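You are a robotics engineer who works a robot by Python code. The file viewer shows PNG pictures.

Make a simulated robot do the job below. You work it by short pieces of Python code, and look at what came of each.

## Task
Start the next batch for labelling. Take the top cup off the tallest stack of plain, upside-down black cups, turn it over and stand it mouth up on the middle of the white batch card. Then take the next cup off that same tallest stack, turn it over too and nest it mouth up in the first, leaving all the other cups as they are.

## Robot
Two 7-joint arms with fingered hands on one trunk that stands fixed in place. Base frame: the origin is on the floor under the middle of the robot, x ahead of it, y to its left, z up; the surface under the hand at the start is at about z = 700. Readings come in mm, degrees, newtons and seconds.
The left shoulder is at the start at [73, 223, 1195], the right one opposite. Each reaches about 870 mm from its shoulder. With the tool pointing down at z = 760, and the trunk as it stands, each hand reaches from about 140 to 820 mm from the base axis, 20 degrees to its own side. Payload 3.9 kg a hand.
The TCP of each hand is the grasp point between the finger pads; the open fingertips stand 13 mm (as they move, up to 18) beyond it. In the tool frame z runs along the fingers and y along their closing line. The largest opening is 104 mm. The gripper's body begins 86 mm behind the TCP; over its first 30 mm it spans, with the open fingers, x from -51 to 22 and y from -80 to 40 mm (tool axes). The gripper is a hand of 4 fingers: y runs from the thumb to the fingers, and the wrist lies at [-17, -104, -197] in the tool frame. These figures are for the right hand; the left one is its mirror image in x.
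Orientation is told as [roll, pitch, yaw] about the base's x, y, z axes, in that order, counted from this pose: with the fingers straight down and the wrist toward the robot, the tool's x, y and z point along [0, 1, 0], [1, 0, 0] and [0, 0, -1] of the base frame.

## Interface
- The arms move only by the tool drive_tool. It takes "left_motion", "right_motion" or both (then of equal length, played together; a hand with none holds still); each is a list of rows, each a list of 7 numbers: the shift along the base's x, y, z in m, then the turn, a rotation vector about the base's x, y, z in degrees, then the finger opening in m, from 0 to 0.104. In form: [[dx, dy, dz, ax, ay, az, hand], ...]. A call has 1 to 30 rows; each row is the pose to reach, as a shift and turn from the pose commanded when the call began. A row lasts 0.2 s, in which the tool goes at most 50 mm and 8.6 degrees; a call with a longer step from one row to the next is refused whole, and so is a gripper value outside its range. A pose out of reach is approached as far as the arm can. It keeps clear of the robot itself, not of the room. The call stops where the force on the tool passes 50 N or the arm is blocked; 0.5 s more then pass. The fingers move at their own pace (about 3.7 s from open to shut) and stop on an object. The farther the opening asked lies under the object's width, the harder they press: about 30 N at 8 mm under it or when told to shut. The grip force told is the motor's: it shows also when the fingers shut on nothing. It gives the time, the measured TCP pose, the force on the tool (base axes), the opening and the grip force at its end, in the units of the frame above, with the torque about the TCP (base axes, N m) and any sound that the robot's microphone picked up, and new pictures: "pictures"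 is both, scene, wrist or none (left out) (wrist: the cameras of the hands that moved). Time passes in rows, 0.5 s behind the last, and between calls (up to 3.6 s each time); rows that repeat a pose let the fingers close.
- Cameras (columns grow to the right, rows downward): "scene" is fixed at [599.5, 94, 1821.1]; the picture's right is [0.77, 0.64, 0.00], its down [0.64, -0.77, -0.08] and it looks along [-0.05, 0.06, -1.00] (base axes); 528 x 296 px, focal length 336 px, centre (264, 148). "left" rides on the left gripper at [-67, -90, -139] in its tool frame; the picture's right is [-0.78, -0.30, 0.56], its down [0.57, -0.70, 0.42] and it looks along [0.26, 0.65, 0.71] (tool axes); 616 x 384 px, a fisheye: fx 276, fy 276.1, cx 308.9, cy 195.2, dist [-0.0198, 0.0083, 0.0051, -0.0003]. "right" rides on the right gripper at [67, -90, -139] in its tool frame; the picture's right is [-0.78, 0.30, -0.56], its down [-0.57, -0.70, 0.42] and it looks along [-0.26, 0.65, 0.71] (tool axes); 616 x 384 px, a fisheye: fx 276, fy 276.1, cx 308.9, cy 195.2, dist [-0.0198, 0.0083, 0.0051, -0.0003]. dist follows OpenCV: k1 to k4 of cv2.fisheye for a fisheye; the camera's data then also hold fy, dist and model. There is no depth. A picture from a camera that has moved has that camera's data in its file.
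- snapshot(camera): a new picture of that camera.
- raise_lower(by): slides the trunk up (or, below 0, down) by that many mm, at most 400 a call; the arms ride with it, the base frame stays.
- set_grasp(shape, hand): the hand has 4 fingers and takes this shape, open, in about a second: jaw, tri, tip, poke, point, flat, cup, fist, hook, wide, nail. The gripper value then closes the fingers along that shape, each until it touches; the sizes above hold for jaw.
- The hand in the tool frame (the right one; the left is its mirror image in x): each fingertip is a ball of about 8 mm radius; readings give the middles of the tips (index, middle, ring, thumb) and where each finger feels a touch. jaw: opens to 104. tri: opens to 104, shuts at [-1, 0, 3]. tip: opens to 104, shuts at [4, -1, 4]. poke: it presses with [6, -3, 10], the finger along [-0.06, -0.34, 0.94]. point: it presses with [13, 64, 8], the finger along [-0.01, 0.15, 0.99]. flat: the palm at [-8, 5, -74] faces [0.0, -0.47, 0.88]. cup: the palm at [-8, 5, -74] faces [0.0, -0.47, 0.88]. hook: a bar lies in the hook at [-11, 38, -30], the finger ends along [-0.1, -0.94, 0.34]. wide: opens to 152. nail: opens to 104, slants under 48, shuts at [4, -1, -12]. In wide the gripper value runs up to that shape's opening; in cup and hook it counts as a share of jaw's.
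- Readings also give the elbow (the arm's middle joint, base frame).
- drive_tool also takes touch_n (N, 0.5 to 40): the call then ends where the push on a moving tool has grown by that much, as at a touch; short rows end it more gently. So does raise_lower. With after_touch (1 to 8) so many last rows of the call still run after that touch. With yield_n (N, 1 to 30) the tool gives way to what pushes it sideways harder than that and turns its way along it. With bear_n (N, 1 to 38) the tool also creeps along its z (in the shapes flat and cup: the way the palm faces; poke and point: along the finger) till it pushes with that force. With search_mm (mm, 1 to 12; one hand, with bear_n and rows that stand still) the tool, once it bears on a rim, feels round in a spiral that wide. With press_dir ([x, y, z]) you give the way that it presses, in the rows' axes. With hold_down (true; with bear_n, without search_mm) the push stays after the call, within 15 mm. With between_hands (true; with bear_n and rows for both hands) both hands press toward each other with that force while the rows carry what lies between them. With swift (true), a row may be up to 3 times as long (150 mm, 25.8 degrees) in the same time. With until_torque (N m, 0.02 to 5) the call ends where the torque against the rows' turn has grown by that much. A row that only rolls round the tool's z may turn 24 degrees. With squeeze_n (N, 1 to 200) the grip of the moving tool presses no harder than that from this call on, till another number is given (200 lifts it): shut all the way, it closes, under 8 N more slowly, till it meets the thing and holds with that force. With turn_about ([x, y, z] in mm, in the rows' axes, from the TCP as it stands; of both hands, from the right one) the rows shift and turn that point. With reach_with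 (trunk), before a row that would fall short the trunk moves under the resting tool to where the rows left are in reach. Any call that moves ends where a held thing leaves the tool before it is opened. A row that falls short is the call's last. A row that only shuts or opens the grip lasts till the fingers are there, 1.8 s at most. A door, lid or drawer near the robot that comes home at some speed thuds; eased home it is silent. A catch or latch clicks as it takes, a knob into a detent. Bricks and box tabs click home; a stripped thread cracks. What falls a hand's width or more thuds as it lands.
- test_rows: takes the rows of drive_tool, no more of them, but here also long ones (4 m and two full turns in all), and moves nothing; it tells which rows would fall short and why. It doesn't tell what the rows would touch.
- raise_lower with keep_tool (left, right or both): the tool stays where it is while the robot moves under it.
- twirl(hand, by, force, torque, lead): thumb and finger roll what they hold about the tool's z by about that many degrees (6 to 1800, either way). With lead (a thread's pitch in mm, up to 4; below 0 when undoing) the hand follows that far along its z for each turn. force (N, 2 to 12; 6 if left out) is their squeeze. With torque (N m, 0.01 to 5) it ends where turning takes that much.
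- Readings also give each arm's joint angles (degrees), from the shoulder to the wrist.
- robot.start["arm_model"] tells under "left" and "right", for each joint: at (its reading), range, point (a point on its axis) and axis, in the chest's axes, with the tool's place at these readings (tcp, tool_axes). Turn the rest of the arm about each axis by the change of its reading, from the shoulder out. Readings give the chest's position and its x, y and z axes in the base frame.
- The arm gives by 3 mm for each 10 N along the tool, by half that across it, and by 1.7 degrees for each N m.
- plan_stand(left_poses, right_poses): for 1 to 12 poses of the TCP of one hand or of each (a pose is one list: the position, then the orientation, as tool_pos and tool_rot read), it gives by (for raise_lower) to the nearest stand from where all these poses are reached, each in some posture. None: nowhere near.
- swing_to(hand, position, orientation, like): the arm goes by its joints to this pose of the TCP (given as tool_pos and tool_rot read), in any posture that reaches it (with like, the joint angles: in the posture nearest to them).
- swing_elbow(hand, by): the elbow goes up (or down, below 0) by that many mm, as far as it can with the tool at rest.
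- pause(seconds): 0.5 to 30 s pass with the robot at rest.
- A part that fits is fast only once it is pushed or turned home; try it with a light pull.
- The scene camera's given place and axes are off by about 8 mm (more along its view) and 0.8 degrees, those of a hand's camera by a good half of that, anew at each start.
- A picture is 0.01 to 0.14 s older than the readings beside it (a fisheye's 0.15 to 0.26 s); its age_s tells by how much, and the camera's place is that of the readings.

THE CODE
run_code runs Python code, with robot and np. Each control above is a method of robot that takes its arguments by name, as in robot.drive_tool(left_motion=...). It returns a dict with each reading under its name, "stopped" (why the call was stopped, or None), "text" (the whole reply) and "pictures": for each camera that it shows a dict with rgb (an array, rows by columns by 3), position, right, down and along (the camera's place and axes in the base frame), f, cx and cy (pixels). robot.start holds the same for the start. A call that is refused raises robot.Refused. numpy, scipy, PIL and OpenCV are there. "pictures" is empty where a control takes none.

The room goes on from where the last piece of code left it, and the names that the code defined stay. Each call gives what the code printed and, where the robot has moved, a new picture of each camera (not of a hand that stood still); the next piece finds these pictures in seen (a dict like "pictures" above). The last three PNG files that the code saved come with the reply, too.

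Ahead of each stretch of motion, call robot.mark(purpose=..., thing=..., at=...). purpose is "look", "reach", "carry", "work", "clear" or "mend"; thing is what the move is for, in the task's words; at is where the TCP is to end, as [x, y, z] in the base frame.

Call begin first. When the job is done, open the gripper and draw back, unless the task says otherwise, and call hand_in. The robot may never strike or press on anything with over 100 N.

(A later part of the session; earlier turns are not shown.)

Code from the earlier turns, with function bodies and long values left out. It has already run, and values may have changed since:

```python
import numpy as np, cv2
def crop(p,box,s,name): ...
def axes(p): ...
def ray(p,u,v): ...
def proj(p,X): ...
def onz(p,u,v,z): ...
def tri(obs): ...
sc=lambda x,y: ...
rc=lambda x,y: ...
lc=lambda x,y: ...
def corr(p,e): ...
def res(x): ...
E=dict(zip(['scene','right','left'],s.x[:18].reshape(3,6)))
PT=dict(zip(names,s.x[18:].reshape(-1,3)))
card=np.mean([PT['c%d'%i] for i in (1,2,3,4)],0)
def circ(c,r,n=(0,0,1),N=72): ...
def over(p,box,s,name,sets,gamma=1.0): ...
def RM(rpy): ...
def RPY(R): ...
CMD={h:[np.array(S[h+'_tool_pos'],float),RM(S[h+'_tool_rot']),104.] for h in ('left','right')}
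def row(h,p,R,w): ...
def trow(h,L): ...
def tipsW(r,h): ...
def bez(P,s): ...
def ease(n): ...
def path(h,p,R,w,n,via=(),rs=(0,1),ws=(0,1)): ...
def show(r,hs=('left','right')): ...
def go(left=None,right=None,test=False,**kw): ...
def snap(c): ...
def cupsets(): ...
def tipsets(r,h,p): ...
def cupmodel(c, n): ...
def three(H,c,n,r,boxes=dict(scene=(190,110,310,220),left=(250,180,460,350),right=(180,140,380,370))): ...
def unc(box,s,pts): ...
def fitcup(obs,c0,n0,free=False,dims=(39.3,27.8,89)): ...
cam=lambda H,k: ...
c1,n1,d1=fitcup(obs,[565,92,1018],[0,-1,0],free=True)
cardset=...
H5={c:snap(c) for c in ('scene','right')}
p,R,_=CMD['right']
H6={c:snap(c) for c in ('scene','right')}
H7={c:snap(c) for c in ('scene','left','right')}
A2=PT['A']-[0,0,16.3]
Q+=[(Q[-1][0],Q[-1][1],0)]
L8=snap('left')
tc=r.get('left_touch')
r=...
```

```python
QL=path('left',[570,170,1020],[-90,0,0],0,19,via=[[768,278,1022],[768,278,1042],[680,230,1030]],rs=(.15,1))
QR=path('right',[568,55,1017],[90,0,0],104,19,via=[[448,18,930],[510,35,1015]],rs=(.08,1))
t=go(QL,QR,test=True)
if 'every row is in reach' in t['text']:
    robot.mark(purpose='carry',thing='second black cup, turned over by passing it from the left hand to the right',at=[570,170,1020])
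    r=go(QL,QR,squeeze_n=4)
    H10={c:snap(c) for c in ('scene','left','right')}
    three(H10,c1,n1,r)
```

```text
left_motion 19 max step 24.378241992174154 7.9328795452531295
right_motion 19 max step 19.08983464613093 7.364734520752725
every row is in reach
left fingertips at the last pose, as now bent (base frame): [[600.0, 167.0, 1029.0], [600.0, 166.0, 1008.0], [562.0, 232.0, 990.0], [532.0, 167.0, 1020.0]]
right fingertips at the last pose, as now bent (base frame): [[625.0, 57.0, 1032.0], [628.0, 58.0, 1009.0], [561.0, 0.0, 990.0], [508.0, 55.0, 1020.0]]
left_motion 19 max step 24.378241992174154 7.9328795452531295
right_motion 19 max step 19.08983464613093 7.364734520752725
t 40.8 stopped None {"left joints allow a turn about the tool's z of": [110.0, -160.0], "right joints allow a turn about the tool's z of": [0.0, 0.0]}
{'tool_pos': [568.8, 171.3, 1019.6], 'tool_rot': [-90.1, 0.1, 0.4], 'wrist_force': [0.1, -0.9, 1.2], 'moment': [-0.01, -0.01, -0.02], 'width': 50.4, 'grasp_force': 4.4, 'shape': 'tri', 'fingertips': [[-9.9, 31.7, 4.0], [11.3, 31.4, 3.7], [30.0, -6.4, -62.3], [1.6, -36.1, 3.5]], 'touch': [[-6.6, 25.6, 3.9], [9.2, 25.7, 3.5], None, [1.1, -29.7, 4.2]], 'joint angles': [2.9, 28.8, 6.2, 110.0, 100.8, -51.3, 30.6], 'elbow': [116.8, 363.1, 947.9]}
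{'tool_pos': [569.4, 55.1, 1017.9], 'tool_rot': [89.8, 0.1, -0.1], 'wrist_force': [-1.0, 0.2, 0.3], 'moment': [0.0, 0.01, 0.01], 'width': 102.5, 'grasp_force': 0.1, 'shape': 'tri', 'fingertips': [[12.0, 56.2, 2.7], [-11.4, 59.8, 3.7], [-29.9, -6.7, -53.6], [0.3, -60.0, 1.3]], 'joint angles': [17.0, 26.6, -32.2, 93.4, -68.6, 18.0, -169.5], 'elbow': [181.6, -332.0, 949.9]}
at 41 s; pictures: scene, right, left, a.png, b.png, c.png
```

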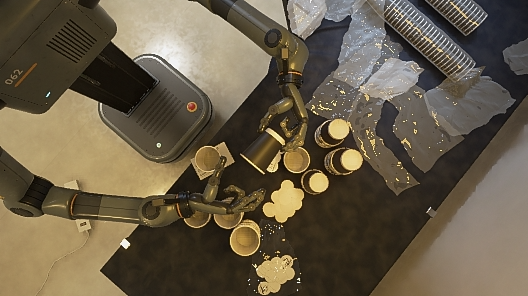

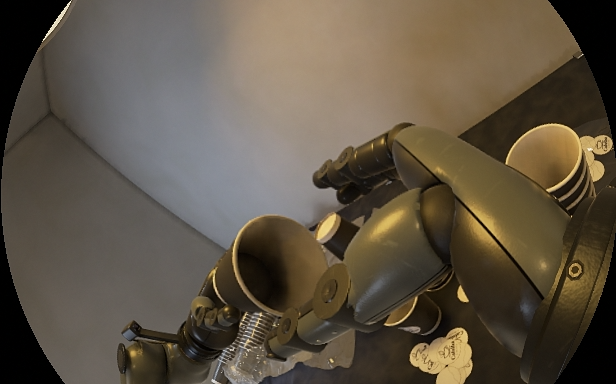

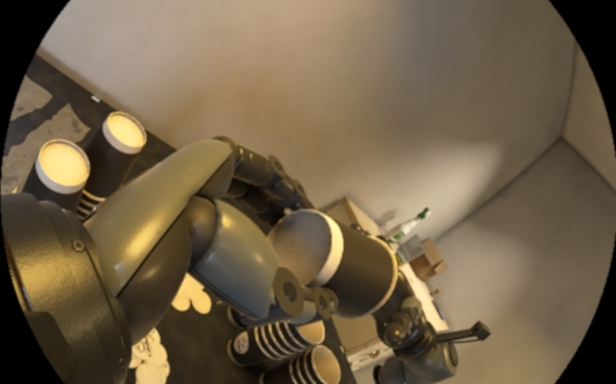

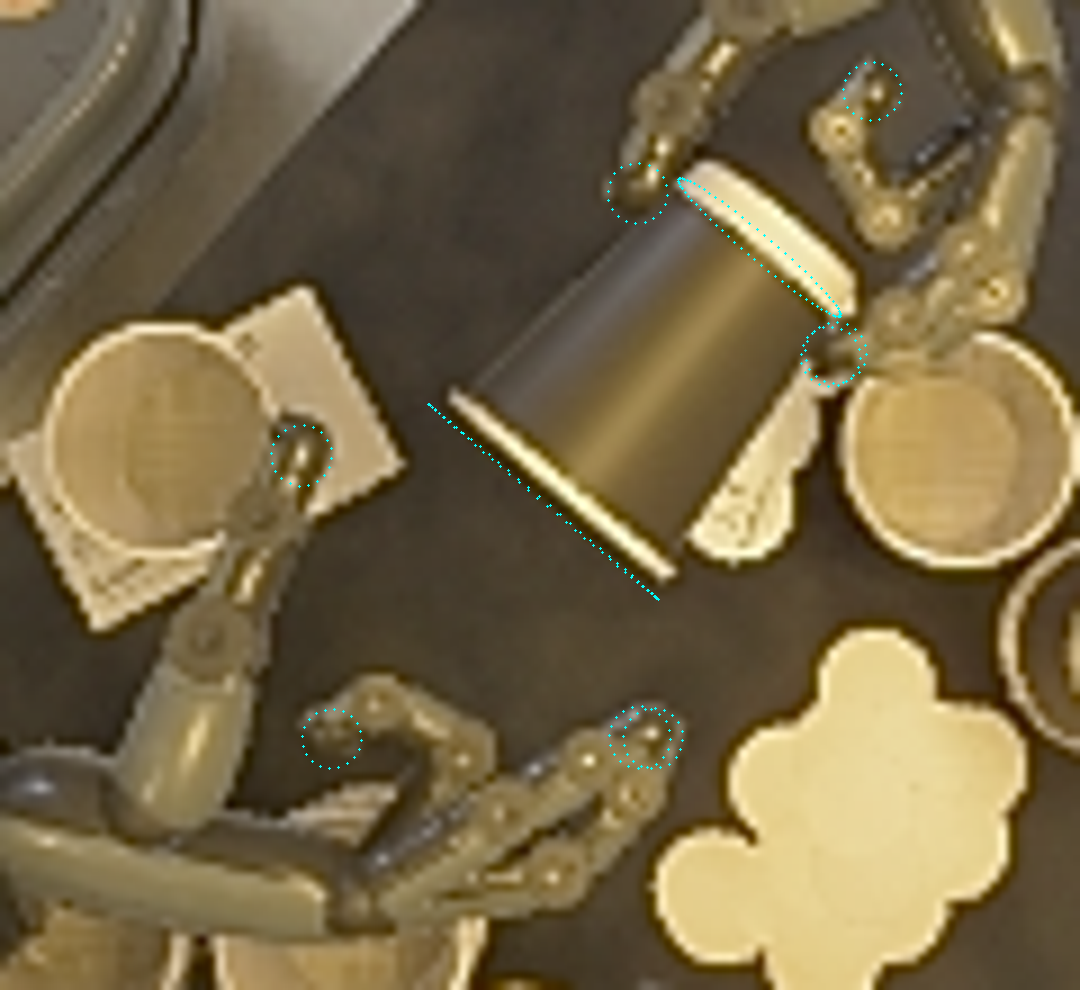

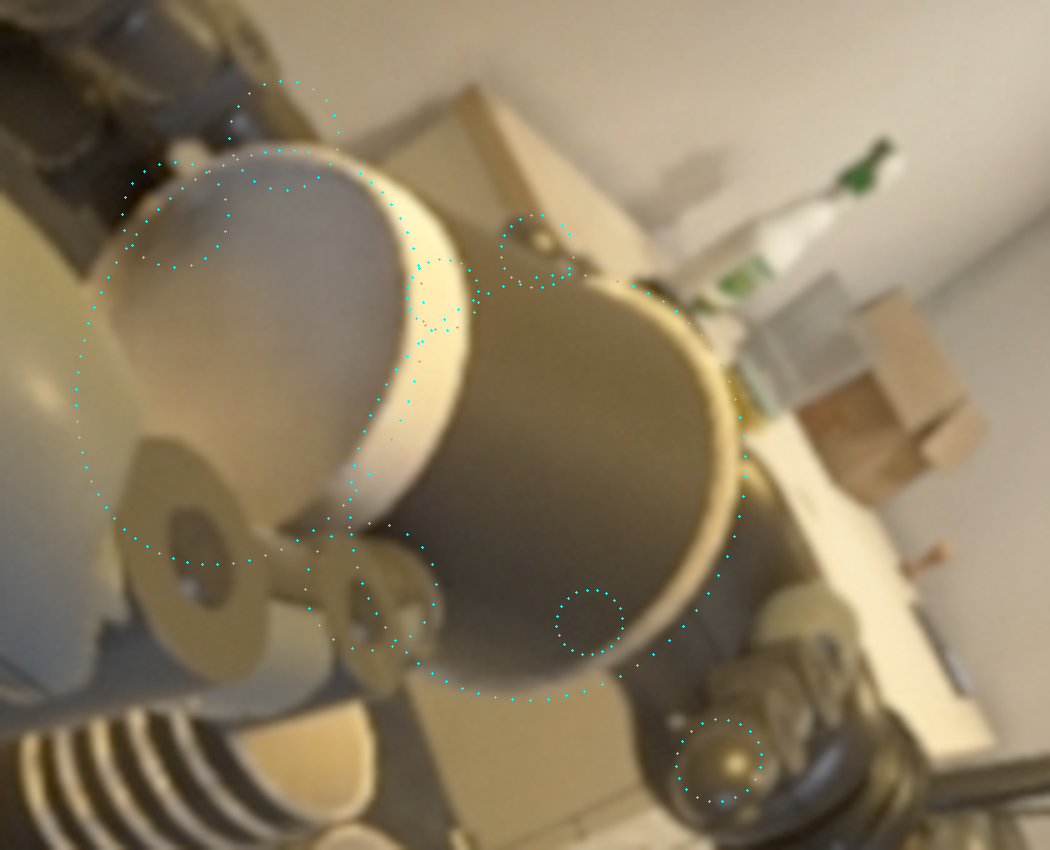

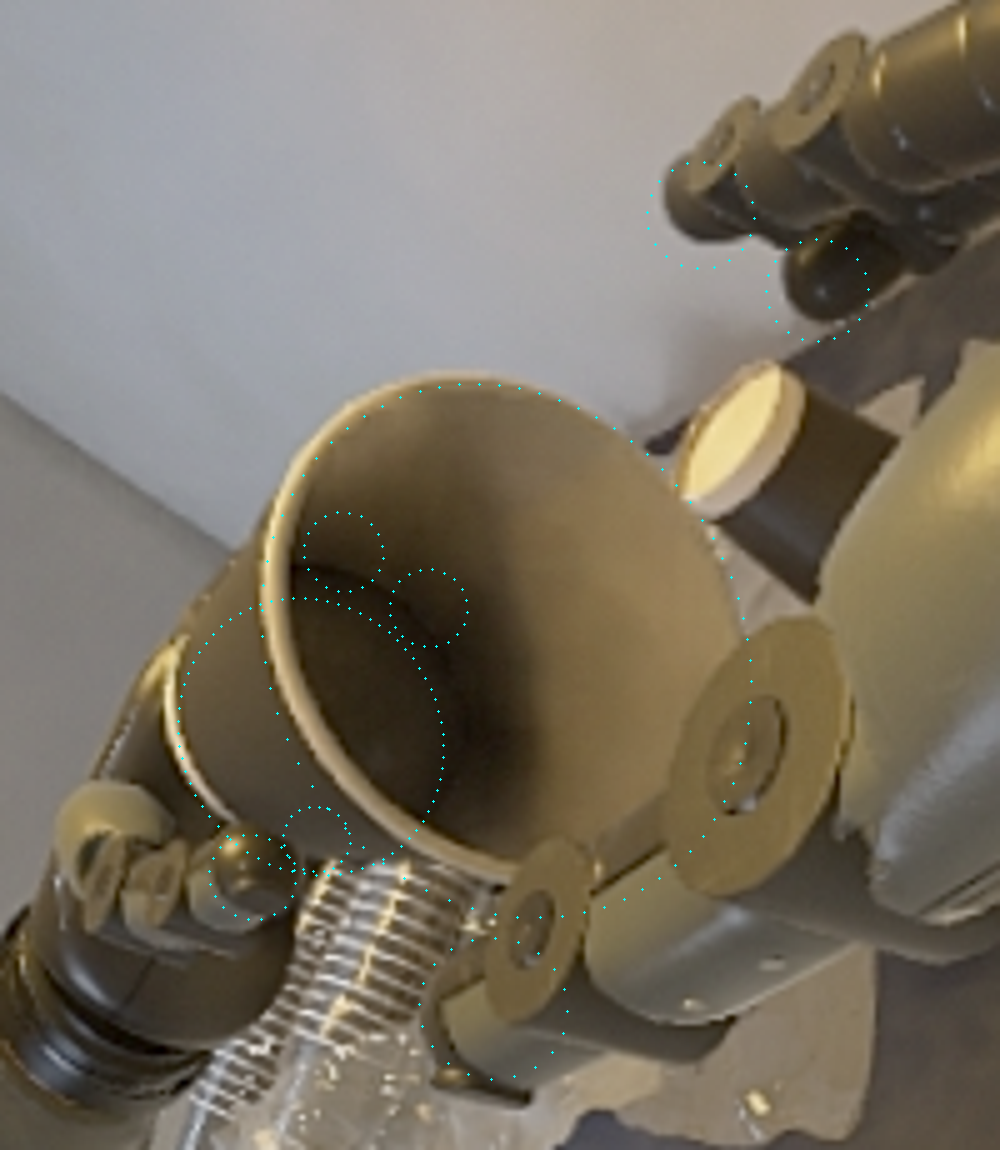

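```python
obs=[(cam(H10,'right'),'rim',unc((180,140),5,[(460,369),(370,393),(300,455),(264,550),(272,660),(320,765),(400,842),(480,880),(560,390),(640,445),(700,525),(740,620)])),
(cam(H10,'left'),'rim',unc((250,180),5,[(590,274),(660,297),(715,355),(740,450),(718,555),(660,628),(590,672),(520,690)])),
(cam(H10,'left'),'base',unc((250,180),5,[(290,142),(210,166),(140,220),(90,285),(370,180),(408,280),(395,390),(350,470)])),
(cam(H10,'scene'),'rim',unc((190,110),9,[(451,394),(562,485),(673,576)]))]
c2,n2,d2=fitcup(obs,[568,92,1018],[0,-1,0],free=True)
print(c2-c1)
if np.abs(c2-c1-[2.5,4,0]).max()<3:
    robot.mark(purpose='reach',thing='rim end of the second black cup, held by the left hand',at=[570,99,1017])
    Q=path('right',[570.3,99.3,1017.2],[90,0,0],90,5,ws=(.3,1));Q+=[(Q[-1][0],Q[-1][1],0)]
    r=go(right=Q,squeeze_n=3.5);show(r,['left'])
    H11={c:snap(c) for c in ('scene','left','right')}
    three(H11,c2,n2,r)
```

```text
fit (array([ 569.47,   89.96, 1018.23]), array([ 0.03, -1.  ,  0.01]), array([39.9 , 26.49, 90.41])) cost 59.2
[3.   1.61 0.66]
right_motion 6 max step 12.453753571323155 4.586277871856849e-15
t 44.1 stopped None {"right joints allow a turn about the tool's z of": [0.0, 0.0]}
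{'tool_pos': [569.4, 98.9, 1019.5], 'tool_rot': [89.8, 0.1, -0.1], 'wrist_force': [-0.6, 0.9, -0.6], 'moment': [0.02, -0.01, -0.04], 'width': 74.9, 'grasp_force': 3.8, 'shape': 'tri', 'fingertips': [[11.9, 51.8, 4.6], [-10.8, 38.1, 4.4], [-29.7, -6.6, -58.5], [-0.7, -44.6, 3.3]], 'touch': [None, [-9.1, 32.0, 2.8], None, [0.3, -37.9, -5.1]], 'joint angles': [20.7, 22.7, -35.5, 90.6, -74.5, 14.6, -164.7], 'elbow': [201.4, -310.5, 950.0]}
t 44.1 stopped None {"right joints allow a turn about the tool's z of": [0.0, 0.0]}
{'tool_pos': [568.9, 171.3, 1019.7], 'tool_rot': [-90.1, 0.1, 0.4], 'wrist_force': [-0.1, -0.9, 1.3], 'moment': [0.03, -0.01, 0.01], 'width': 49.9, 'grasp_force': 4.3, 'shape': 'tri', 'fingertips': [[-9.9, 31.7, 4.0], [11.3, 31.4, 3.7], [30.0, -6.4, -62.3], [-0.3, -34.8, 1.9]], 'touch': [[-6.8, 26.0, 4.3], [9.0, 25.7, 4.1], None, [-0.6, -28.8, 2.8]], 'joint angles': [3.0, 28.8, 6.2, 110.1, 100.8, -51.2, 30.8], 'elbow': [116.0, 367.1, 947.2]}
at 44 s; pictures: scene, right, a.png, b.png, c.png
```

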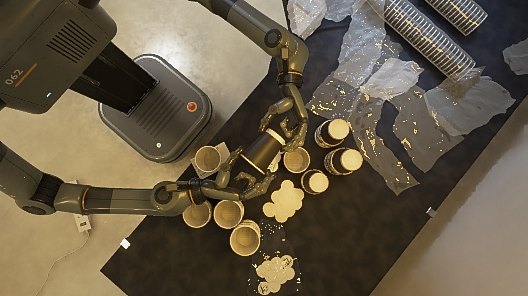

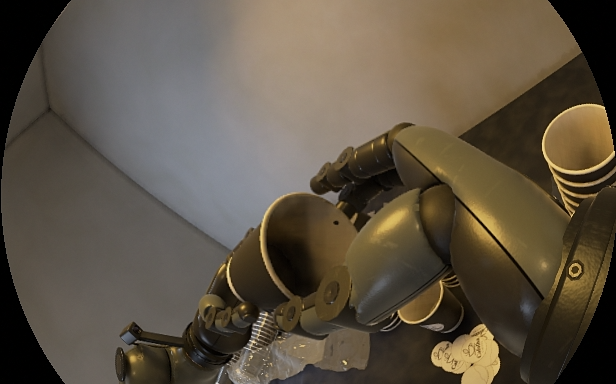

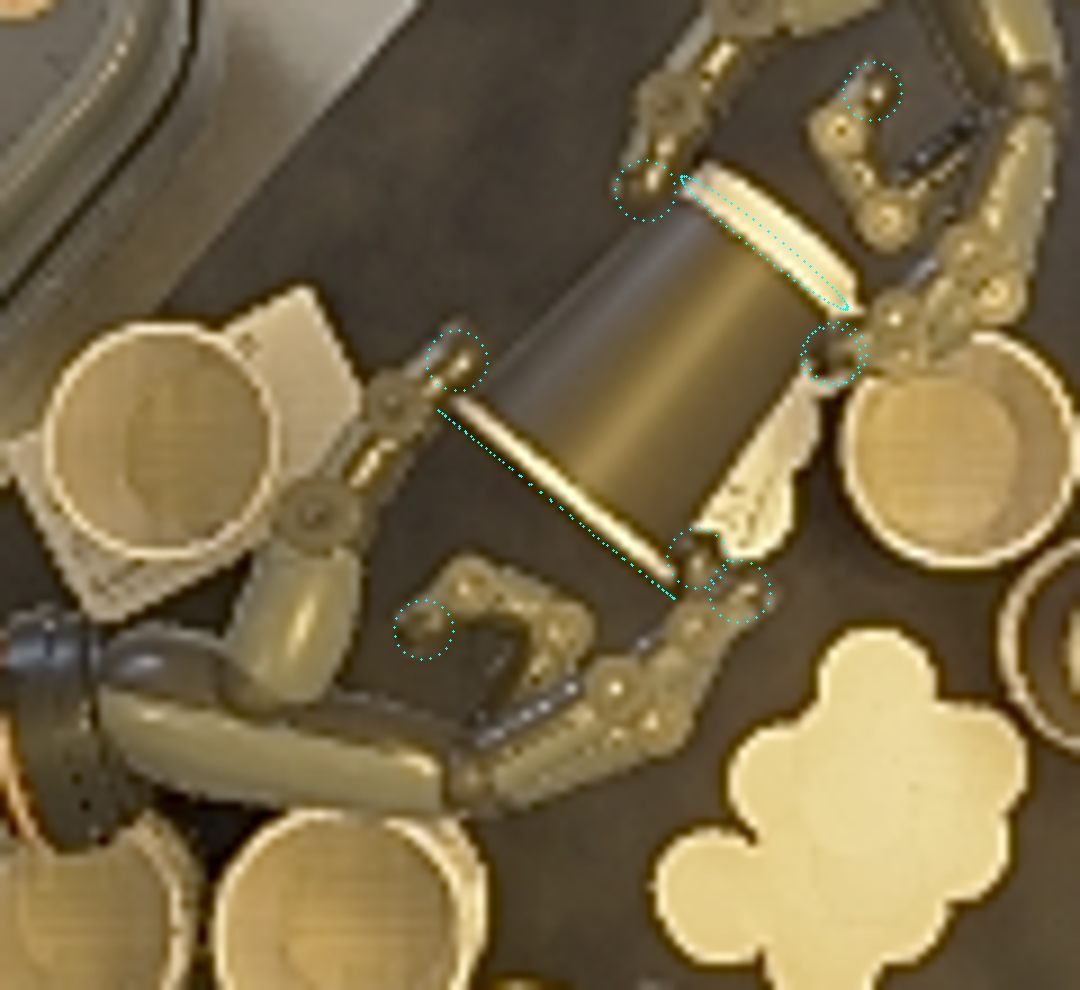

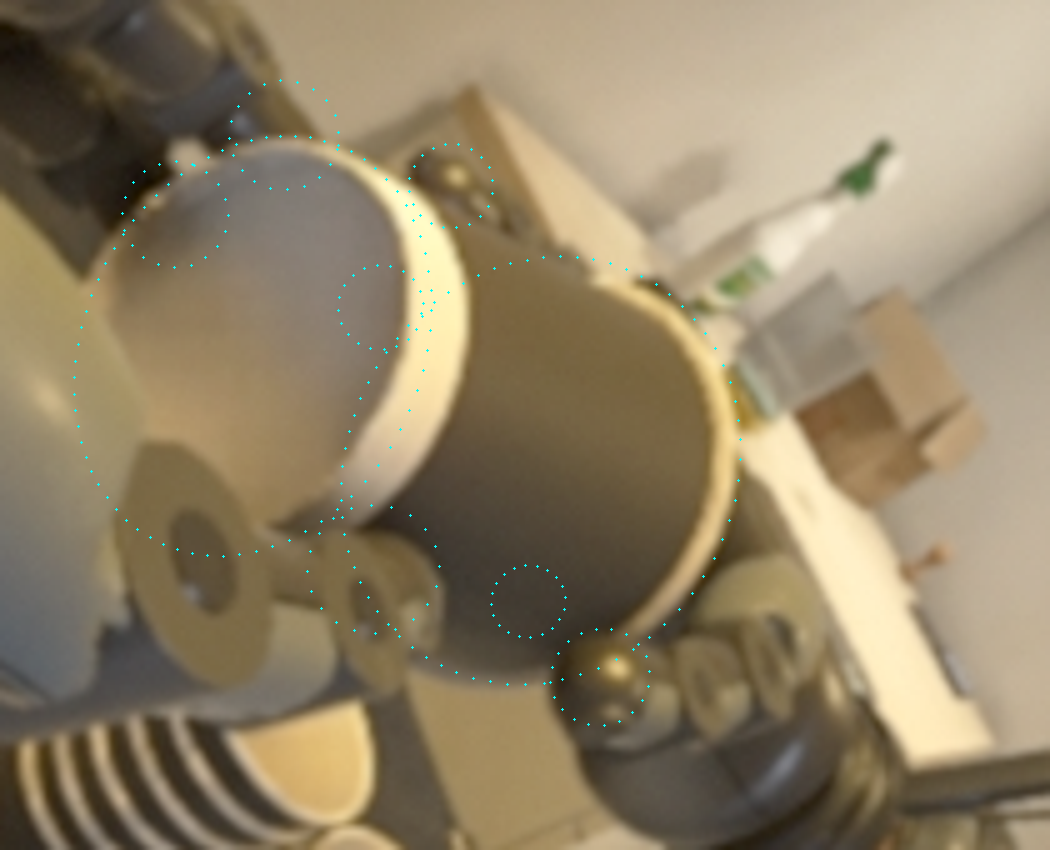

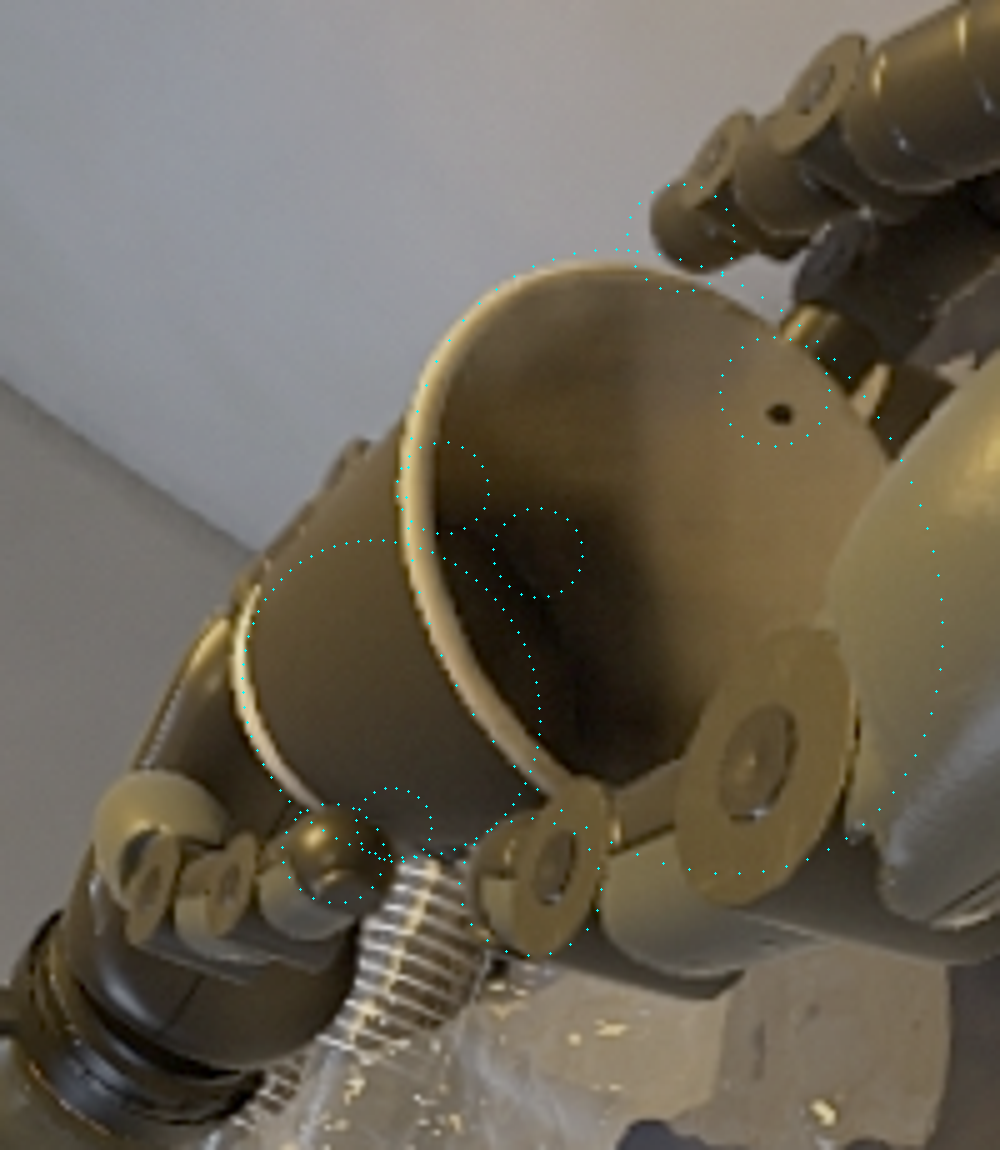

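```python
p,R,_=CMD['right']
r=go(right=[(p,R,0)]*3,squeeze_n=4.2)
```

```text
right_motion 3 max step 0.0 0.0
t 44.9 stopped None {"right joints allow a turn about the tool's z of": [0.0, 0.0]}
{'tool_pos': [569.5, 99.0, 1019.4], 'tool_rot': [89.8, 0.1, -0.1], 'wrist_force': [-1.2, 2.0, -0.4], 'mean force': [-0.54, 0.24, 0.32], 'moment': [0.02, 0.01, -0.01], 'width': 70.8, 'grasp_force': 3.8, 'shape': 'tri', 'fingertips': [[11.0, 50.1, 5.3], [-11.0, 36.8, 3.9], [-29.7, -5.8, -60.6], [-0.6, -43.1, 3.1]], 'touch': [None, [-9.1, 31.1, 3.1], None, [0.4, -37.5, -6.4]], 'joint angles': [20.7, 22.7, -35.5, 90.6, -74.5, 14.6, -164.7], 'elbow': [201.4, -310.5, 950.0]}
at 45 s; pictures: scene, right
```

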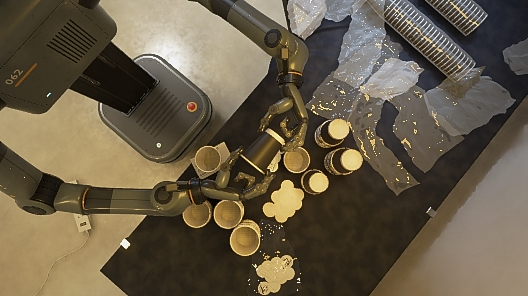

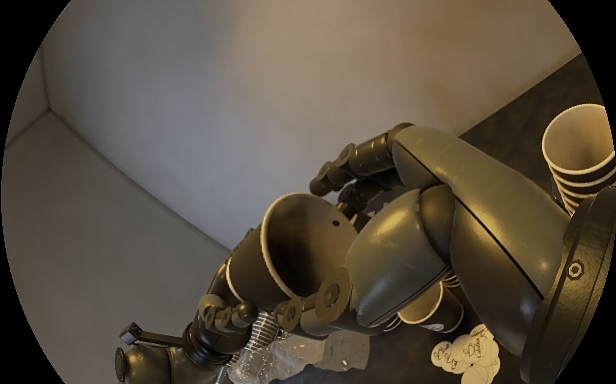

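```python
r=robot.pause(seconds=1.0);show(r,['right'])
```

```text
t 45.9 stopped None {}
{'tool_pos': [569.6, 99.0, 1019.4], 'tool_rot': [89.8, 0.1, -0.1], 'wrist_force': [-0.8, 1.3, -0.2], 'mean force': [-0.59, 0.76, 0.1], 'moment': [-0.02, 0.02, -0.03], 'width': 70.0, 'grasp_force': 4.0, 'shape': 'tri', 'fingertips': [[10.6, 49.2, 4.5], [-10.6, 35.7, 3.8], [-29.7, -5.8, -60.6], [-0.3, -42.0, 3.5]], 'touch': [None, [-8.9, 30.7, 3.1], None, [-0.6, -37.3, -6.2]], 'joint angles': [20.7, 22.7, -35.5, 90.6, -74.5, 14.6, -164.7], 'elbow': [201.4, -310.5, 950.0]}
at 46 s; pictures: scene
```

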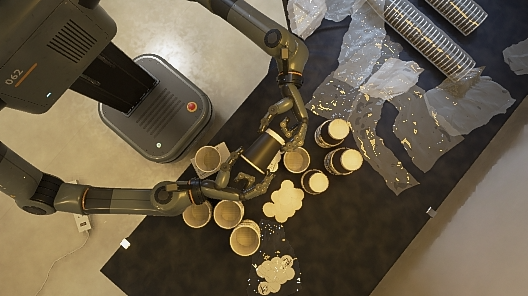

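```python
robot.mark(purpose='mend',thing='right grip on the second black cup, whose index finger stopped short',at=[570,99,1017])
p,R,_=CMD['right']
r=go(right=[(p,R,90)])
r=go(right=[(p,R,0)],squeeze_n=4)
show(r,['left'])
H12={c:snap(c) for c in ('scene','left','right')}
three(H12,c2,n2,r)
```

```text
right_motion 1 max step 0.0 0.0
t 47.4 stopped None {"right joints allow a turn about the tool's z of": [0.0, 0.0]}
{'tool_pos': [569.6, 98.7, 1019.4], 'tool_rot': [89.8, 0.1, -0.1], 'wrist_force': [0.1, 0.3, 0.4], 'mean force': [-0.24, 0.05, 0.13], 'moment': [-0.01, -0.05, 0.02], 'width': 90.2, 'grasp_force': 0.0, 'shape': 'tri', 'fingertips': [[11.3, 53.6, 4.6], [-12.4, 52.9, 5.0], [-30.1, -7.0, -54.6], [-0.1, -52.6, 4.0]], 'joint angles': [20.7, 22.7, -35.4, 90.6, -74.5, 14.6, -164.7], 'elbow': [201.4, -310.5, 950.0]}
right_motion 1 max step 0.0 0.0
t 49.2 stopped None {"right joints allow a turn about the tool's z of": [0.0, 0.0]}
{'tool_pos': [569.7, 98.9, 1019.5], 'tool_rot': [89.8, 0.1, -0.2], 'wrist_force': [0.5, 0.2, -0.1], 'mean force': [0.05, 0.19, -0.01], 'moment': [0.04, -0.04, -0.03], 'width': 61.1, 'grasp_force': 4.0, 'shape': 'tri', 'fingertips': [[9.8, 36.7, 4.4], [-10.9, 37.3, 3.7], [-30.0, -7.2, -58.1], [0.8, -42.6, 3.4]], 'touch': [[7.8, 32.0, -0.7], [-8.9, 31.0, 2.7], None, [0.1, -36.8, -6.5]], 'joint angles': [20.7, 22.7, -35.5, 90.6, -74.5, 14.5, -164.8], 'elbow': [201.4, -310.5, 950.0]}
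t 49.2 stopped None {"right joints allow a turn about the tool's z of": [0.0, 0.0]}
{'tool_pos': [568.8, 171.2, 1019.7], 'tool_rot': [-90.1, 0.2, 0.4], 'wrist_force': [-0.5, 0.0, 0.5], 'mean force': [-0.05, -0.16, -0.13], 'moment': [0.02, 0.01, 0.03], 'width': 48.5, 'grasp_force': 3.9, 'shape': 'tri', 'fingertips': [[-10.3, 30.5, 4.5], [11.2, 30.7, 3.0], [30.0, -6.4, -62.3], [0.7, -35.5, 2.9]], 'touch': [[-7.1, 24.6, 4.1], [8.7, 24.9, 4.8], None, [1.2, -28.0, 3.8]], 'joint angles': [3.0, 28.9, 6.2, 110.1, 100.8, -51.3, 30.8], 'elbow': [114.8, 365.1, 945.2]}
at 49 s; pictures: scene, right, a.png, b.png, c.png
```

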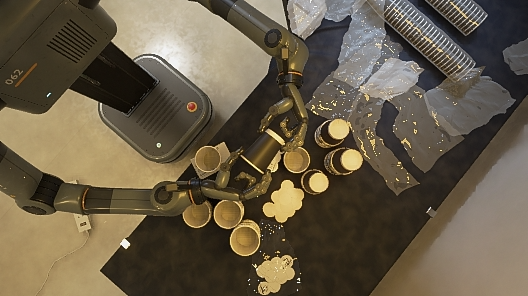

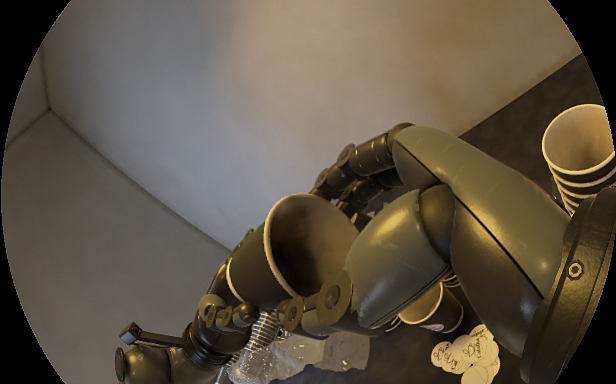

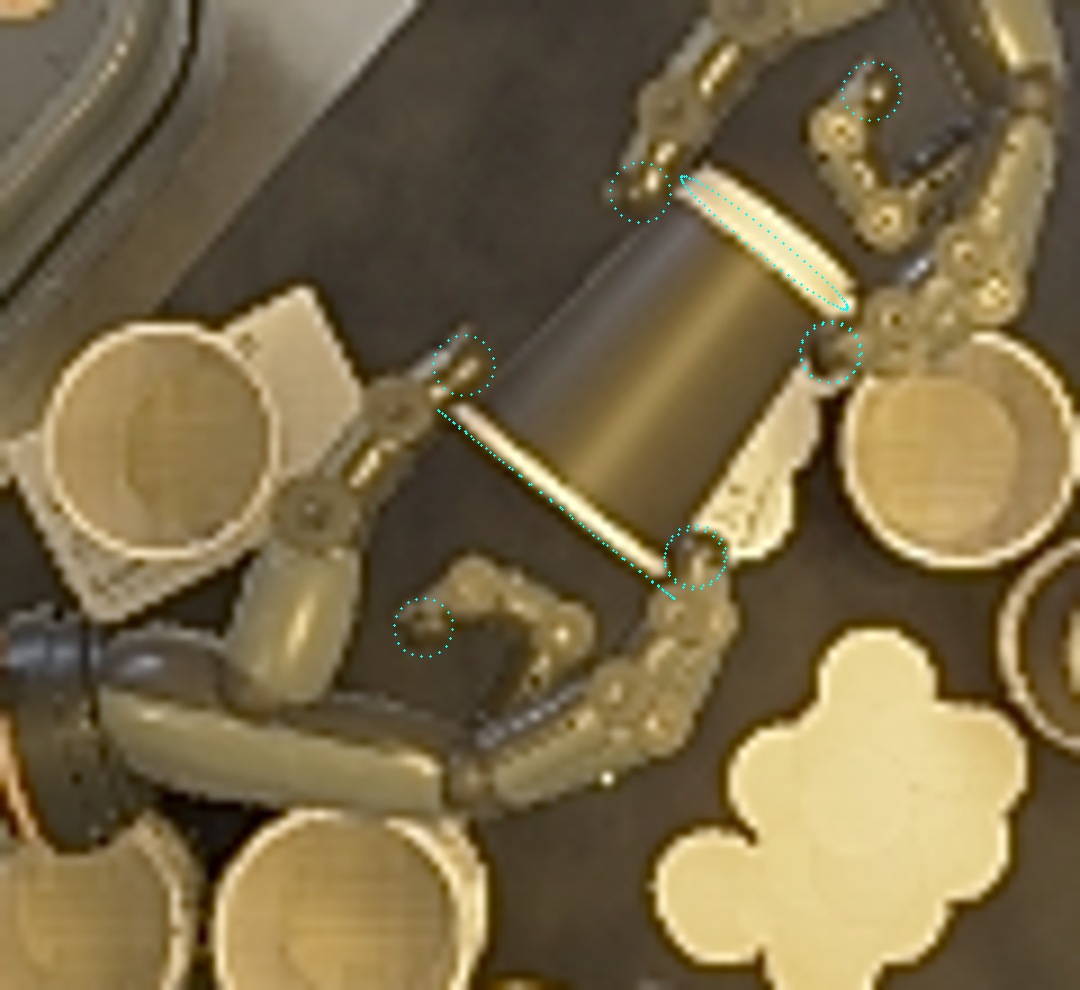

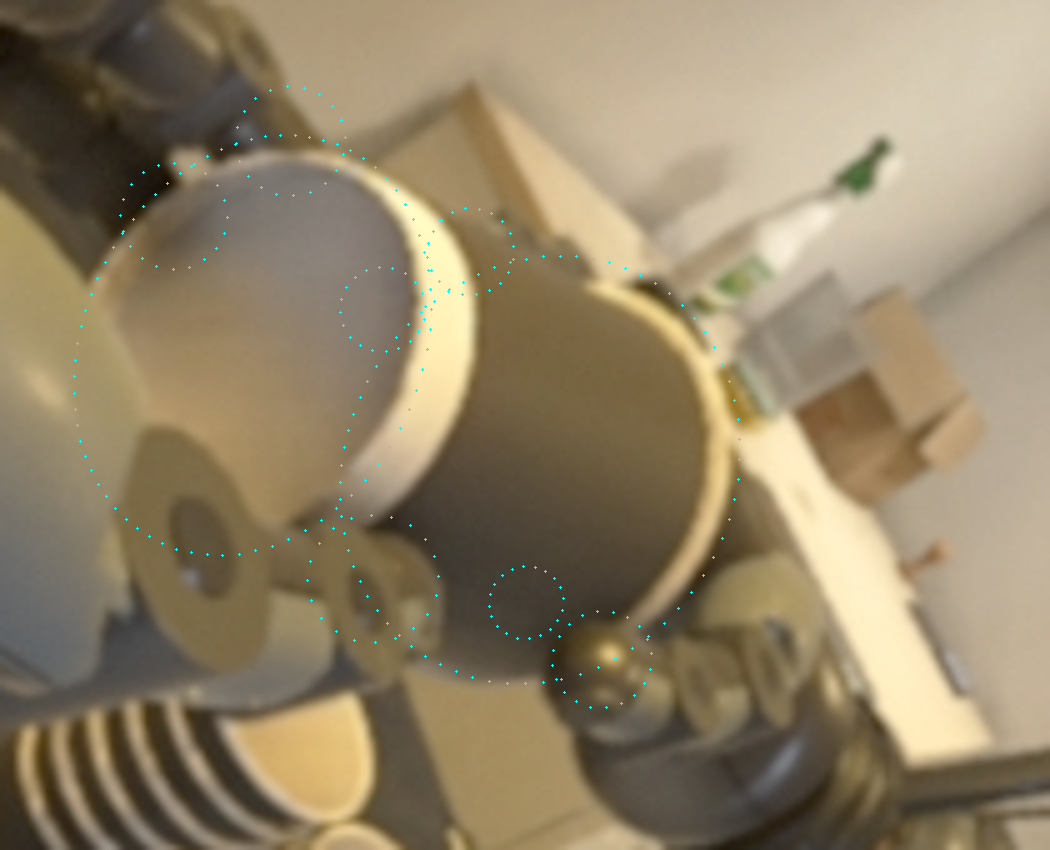

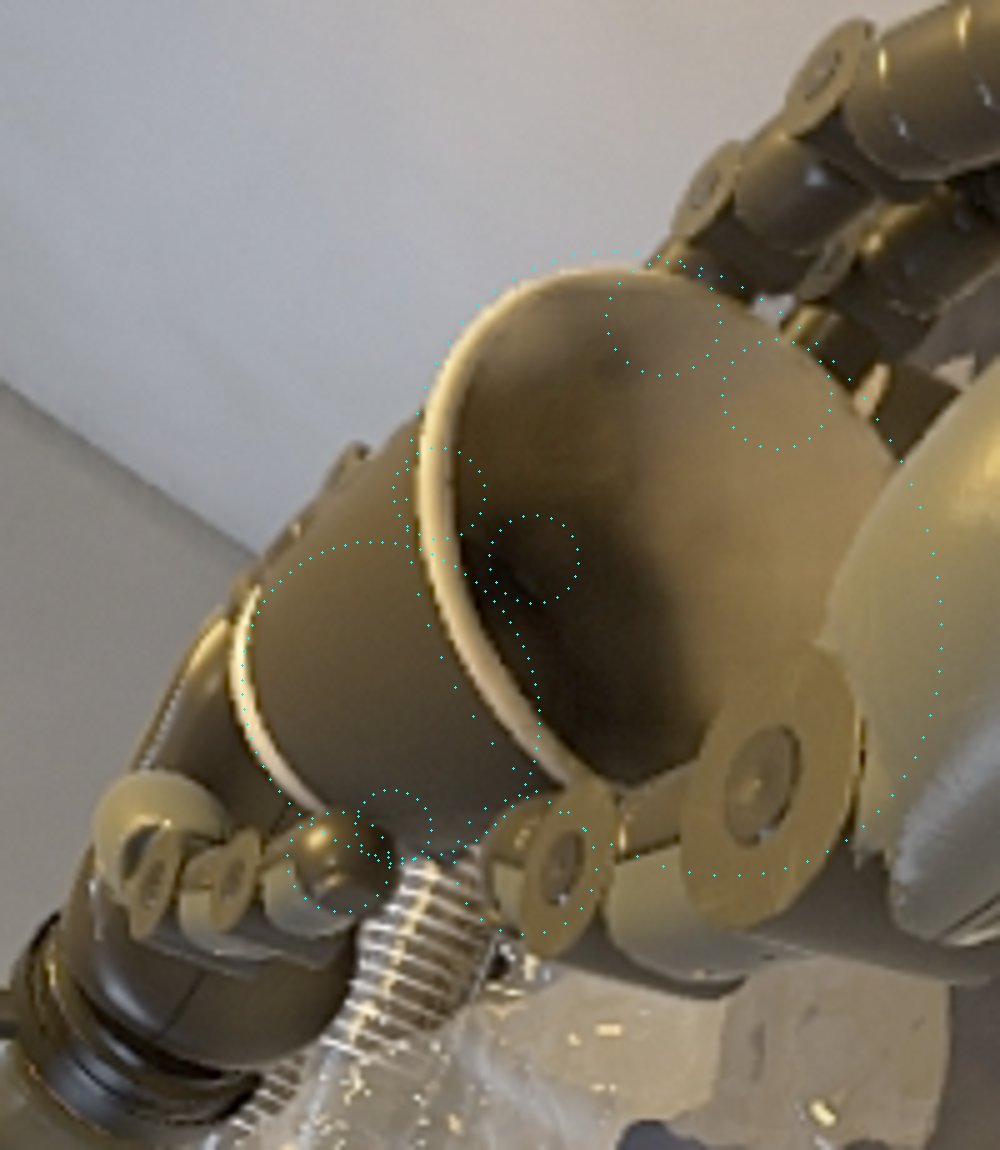

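```python
u,v=unc((190,110),9,[(163,441)])[0];print('first cup by scene',onz(cam(H12,'scene'),u,v,789),'card',card)
robot.mark(purpose='clear',thing='second black cup, now in the right hand',at=[570,220,1020])
p,R,_=CMD['left']
Q=[(p,R,72)]+[(p+[0,d,0],R,w) for d,w in ((7,78),(22,84),(38,90),(50,96))]
r=go(left=Q);show(r,['right'])
H13={c:snap(c) for c in ('scene','left','right')}
over(cam(H13,'scene'),(190,110,310,220),7,'c.png',cupmodel(c2,n2),.7)
tc=r.get('right_touch')
if not r['stopped'] and tc and all(tc[i] is not None for i in (0,1,3)):
    robot.mark(purpose='carry',thing='second black cup, mouth up into the first cup on the batch card',at=[448,18,799])
    Q=path('right',[448.5,18.5,888],[0,0,10],0,20,via=[[500,50,1005],[448.5,18.5,950]],rs=(0,.9))
    t=go(right=Q,test=True)
    if 'every row is in reach' in t['text']:
        r=go(right=Q,squeeze_n=3.5)
        H14={c:snap(c) for c in ('scene','left','right')}
        Rr_=RM(r['right_tool_rot']);cc=np.array(r['right_tool_pos'])+Rr_@[0,-2,-7]
        over(cam(H14,'right'),(150,150,410,384),4,'a.png',cupmodel(cc,-Rr_[:,2])+[cardset,circ(card+[0,0,89],40)],.7)
        over(cam(H14,'scene'),(150,100,290,240),7,'b.png',cupmodel(cc,-Rr_[:,2])+[cardset],.7)
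```

```text
first cup by scene [444.23  18.41 789.  ] card [446.62  17.63 700.51]
left_motion 5 max step 16.0 0.0
t 51.5 stopped None {"left joints allow a turn about the tool's z of": [100.0, -140.0]}
{'tool_pos': [566.2, 220.8, 1021.7], 'tool_rot': [-90.1, 0.1, 0.4], 'wrist_force': [-0.4, 0.1, -0.1], 'moment': [0.0, 0.02, 0.03], 'width': 93.0, 'grasp_force': 0.1, 'shape': 'tri', 'fingertips': [[-10.9, 55.3, 3.4], [10.7, 56.0, 4.3], [30.4, -7.5, -53.3], [0.0, -56.4, 1.8]], 'joint angles': [3.0, 30.7, 12.3, 105.8, 106.3, -57.3, 27.5], 'elbow': [113.5, 375.6, 951.1]}
t 51.5 stopped None {"left joints allow a turn about the tool's z of": [100.0, -140.0]}
{'tool_pos': [569.7, 98.9, 1019.4], 'tool_rot': [89.8, 0.1, -0.1], 'wrist_force': [-0.6, -0.2, -0.7], 'moment': [0.01, 0.0, -0.01], 'width': 61.1, 'grasp_force': 3.7, 'shape': 'tri', 'fingertips': [[9.8, 36.7, 4.4], [-10.9, 37.3, 3.7], [-30.1, -5.9, -60.6], [0.8, -42.6, 3.4]], 'touch': [[8.1, 33.5, -1.3], [-9.2, 31.1, 2.7], None, [0.4, -37.3, -6.3]], 'joint angles': [20.7, 22.7, -35.4, 90.6, -74.5, 14.6, -164.7], 'elbow': [201.4, -310.5, 950.0]}
right_motion 20 max step 15.1048174293323 7.132503686504141
every row is in reach
right fingertips at the last pose, as now bent (base frame): [[483.0, 34.0, 887.0], [487.0, 13.0, 887.0], [448.0, -13.0, 952.0], [407.0, 11.0, 888.0]]
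right_motion 20 max step 15.1048174293323 7.132503686504141
t 55.7 stopped None {"right joints allow a turn about the tool's z of": [300.0, -50.0]}
{'tool_pos': [446.9, 17.7, 890.4], 'tool_rot': [0.1, -0.1, 10.0], 'wrist_force': [0.3, 1.1, 0.2], 'moment': [0.0, -0.01, 0.03], 'width': 61.1, 'grasp_force': 3.7, 'shape': 'tri', 'fingertips': [[9.8, 36.7, 4.4], [-10.9, 37.3, 3.7], [-30.1, -5.9, -60.6], [0.8, -42.6, 3.4]], 'touch': [[8.3, 31.8, -0.4], [-9.6, 31.1, 3.3], None, [-0.1, -37.0, -5.7]], 'joint angles': [54.0, 42.7, -61.2, 119.2, -146.6, 84.1, -109.4], 'elbow': [313.8, -362.5, 1091.9]}
at 56 s; pictures: scene, right, left, c.png, a.png, b.png
```

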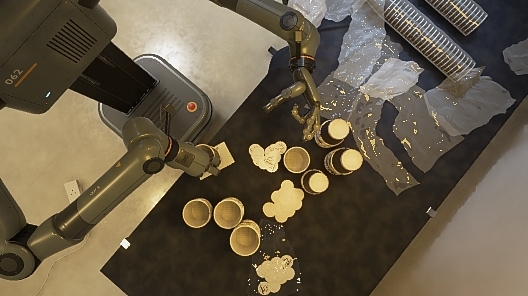

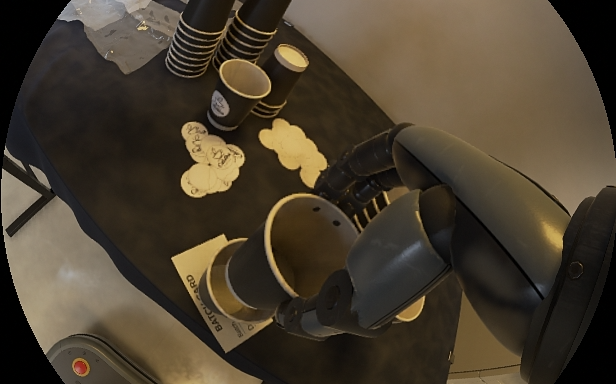

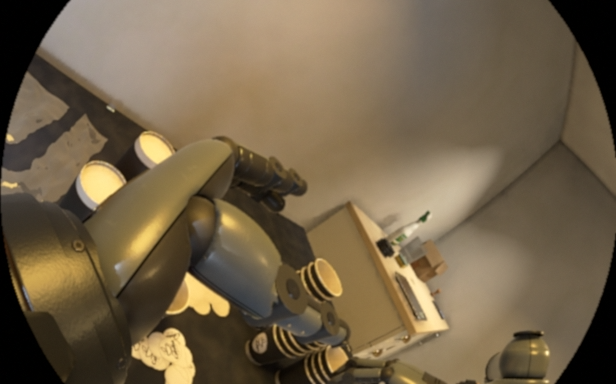

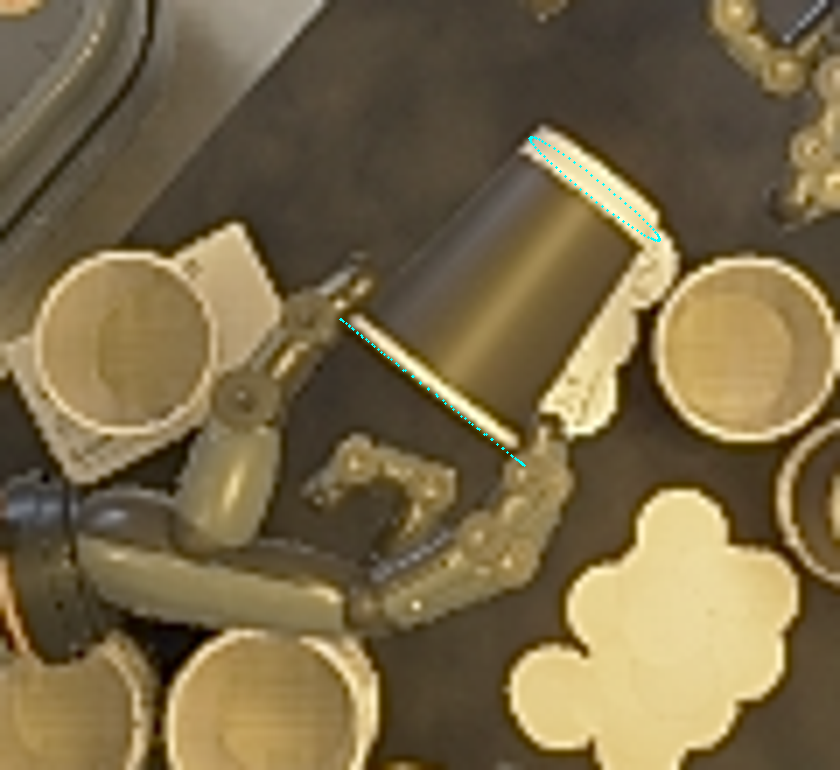

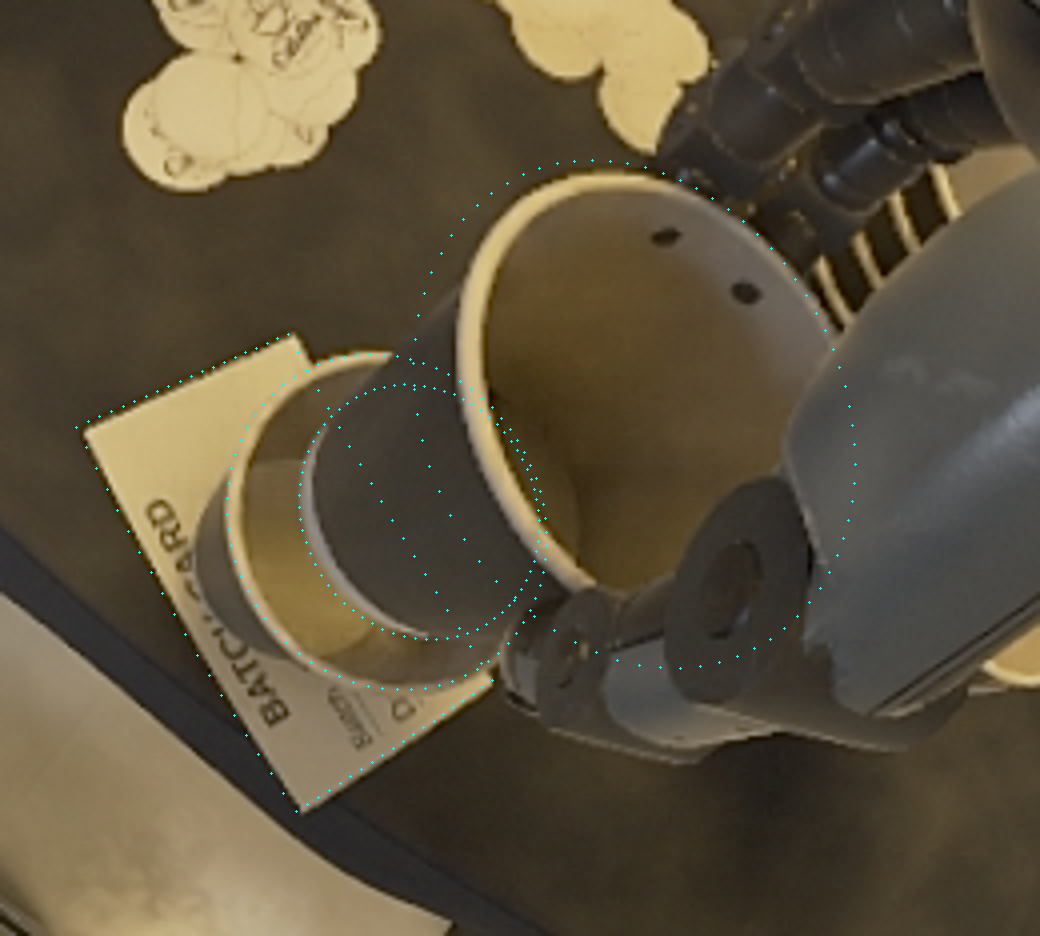

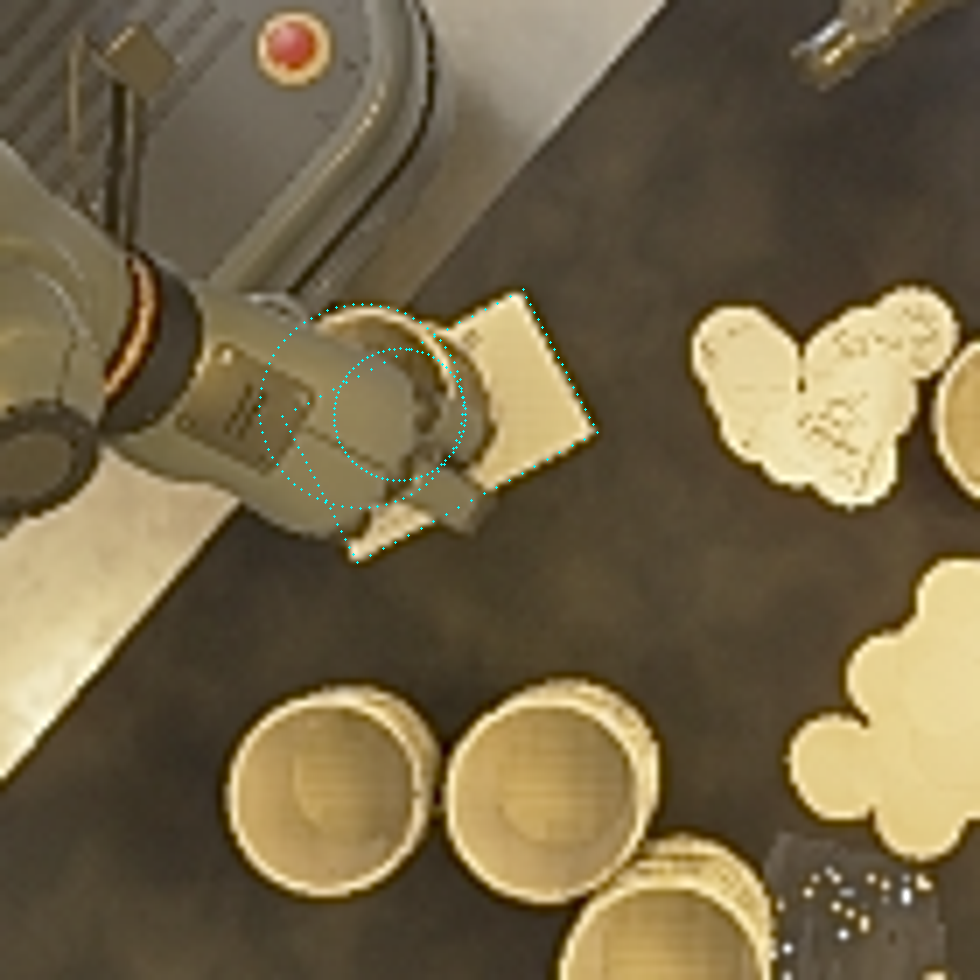

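```python
r=go(right=path('right',[449.1,19.8,820],[0,0,10],0,6))
if not r['stopped']:
    p,R,_=CMD['right']
    r=go(right=[(np.array([449.1,19.8,z]),R,0) for z in (815,810,806,803,801,799.5,798,796.5,795)],touch_n=1.5)
H15={c:snap(c) for c in ('scene','right')}
over(cam(H15,'right'),(150,150,410,384),4,'a.png',[cardset,circ(card+[0,0,89],40),circ(card+[0,0,105],40)],.7)
```

```text
right_motion 6 max step 15.495489052129571 3.6653329194654e-15
t 57.3 stopped None {"right joints allow a turn about the tool's z of": [330.0, -50.0]}
{'tool_pos': [448.0, 19.8, 822.8], 'tool_rot': [0.1, -0.2, 10.0], 'wrist_force': [0.2, -0.1, -1.3], 'moment': [0.02, -0.02, -0.02], 'width': 61.1, 'grasp_force': 3.5, 'shape': 'tri', 'fingertips': [[9.8, 36.7, 4.4], [-10.9, 37.3, 3.7], [-30.1, -5.9, -60.6], [0.8, -42.6, 3.4]], 'touch': [[8.2, 31.9, -1.4], [-9.0, 30.8, 2.8], None, [0.3, -37.0, -6.2]], 'joint angles': [49.3, 40.2, -66.8, 113.8, -154.6, 77.6, -107.9], 'elbow': [301.2, -356.2, 1063.2]}
right_motion 9 max step 5.0 0.0
t 59.4 stopped stopped in row 8 (right hand): the force on the tool changed by as much as was asked; the commanded pose now lies on the row's line, as far along as the tool got {"right joints allow a turn about the tool's z of": [330.0, -50.0], 'stopped in row 8 (right hand)': "the force on the tool changed by as much as was asked; the commanded pose now lies on the row's line, as far along as the tool got"}
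{'tool_pos': [448.5, 18.5, 803.7], 'tool_rot': [0.1, -0.1, 10.0], 'wrist_force': [-0.7, 0.6, 0.8], 'moment': [-0.01, 0.01, -0.02], 'width': 61.1, 'grasp_force': 3.9, 'shape': 'tri', 'fingertips': [[9.8, 36.7, 4.4], [-10.9, 37.3, 3.7], [-30.1, -5.9, -60.6], [0.8, -42.6, 3.4]], 'touch': [[8.3, 32.8, -0.6], [-9.3, 31.0, 3.3], None, [0.1, -36.9, -4.8]], 'joint angles': [48.4, 39.7, -68.4, 112.1, -156.4, 75.6, -107.2], 'elbow': [300.0, -353.5, 1061.0]}
at 59 s; pictures: scene, right, a.png
```

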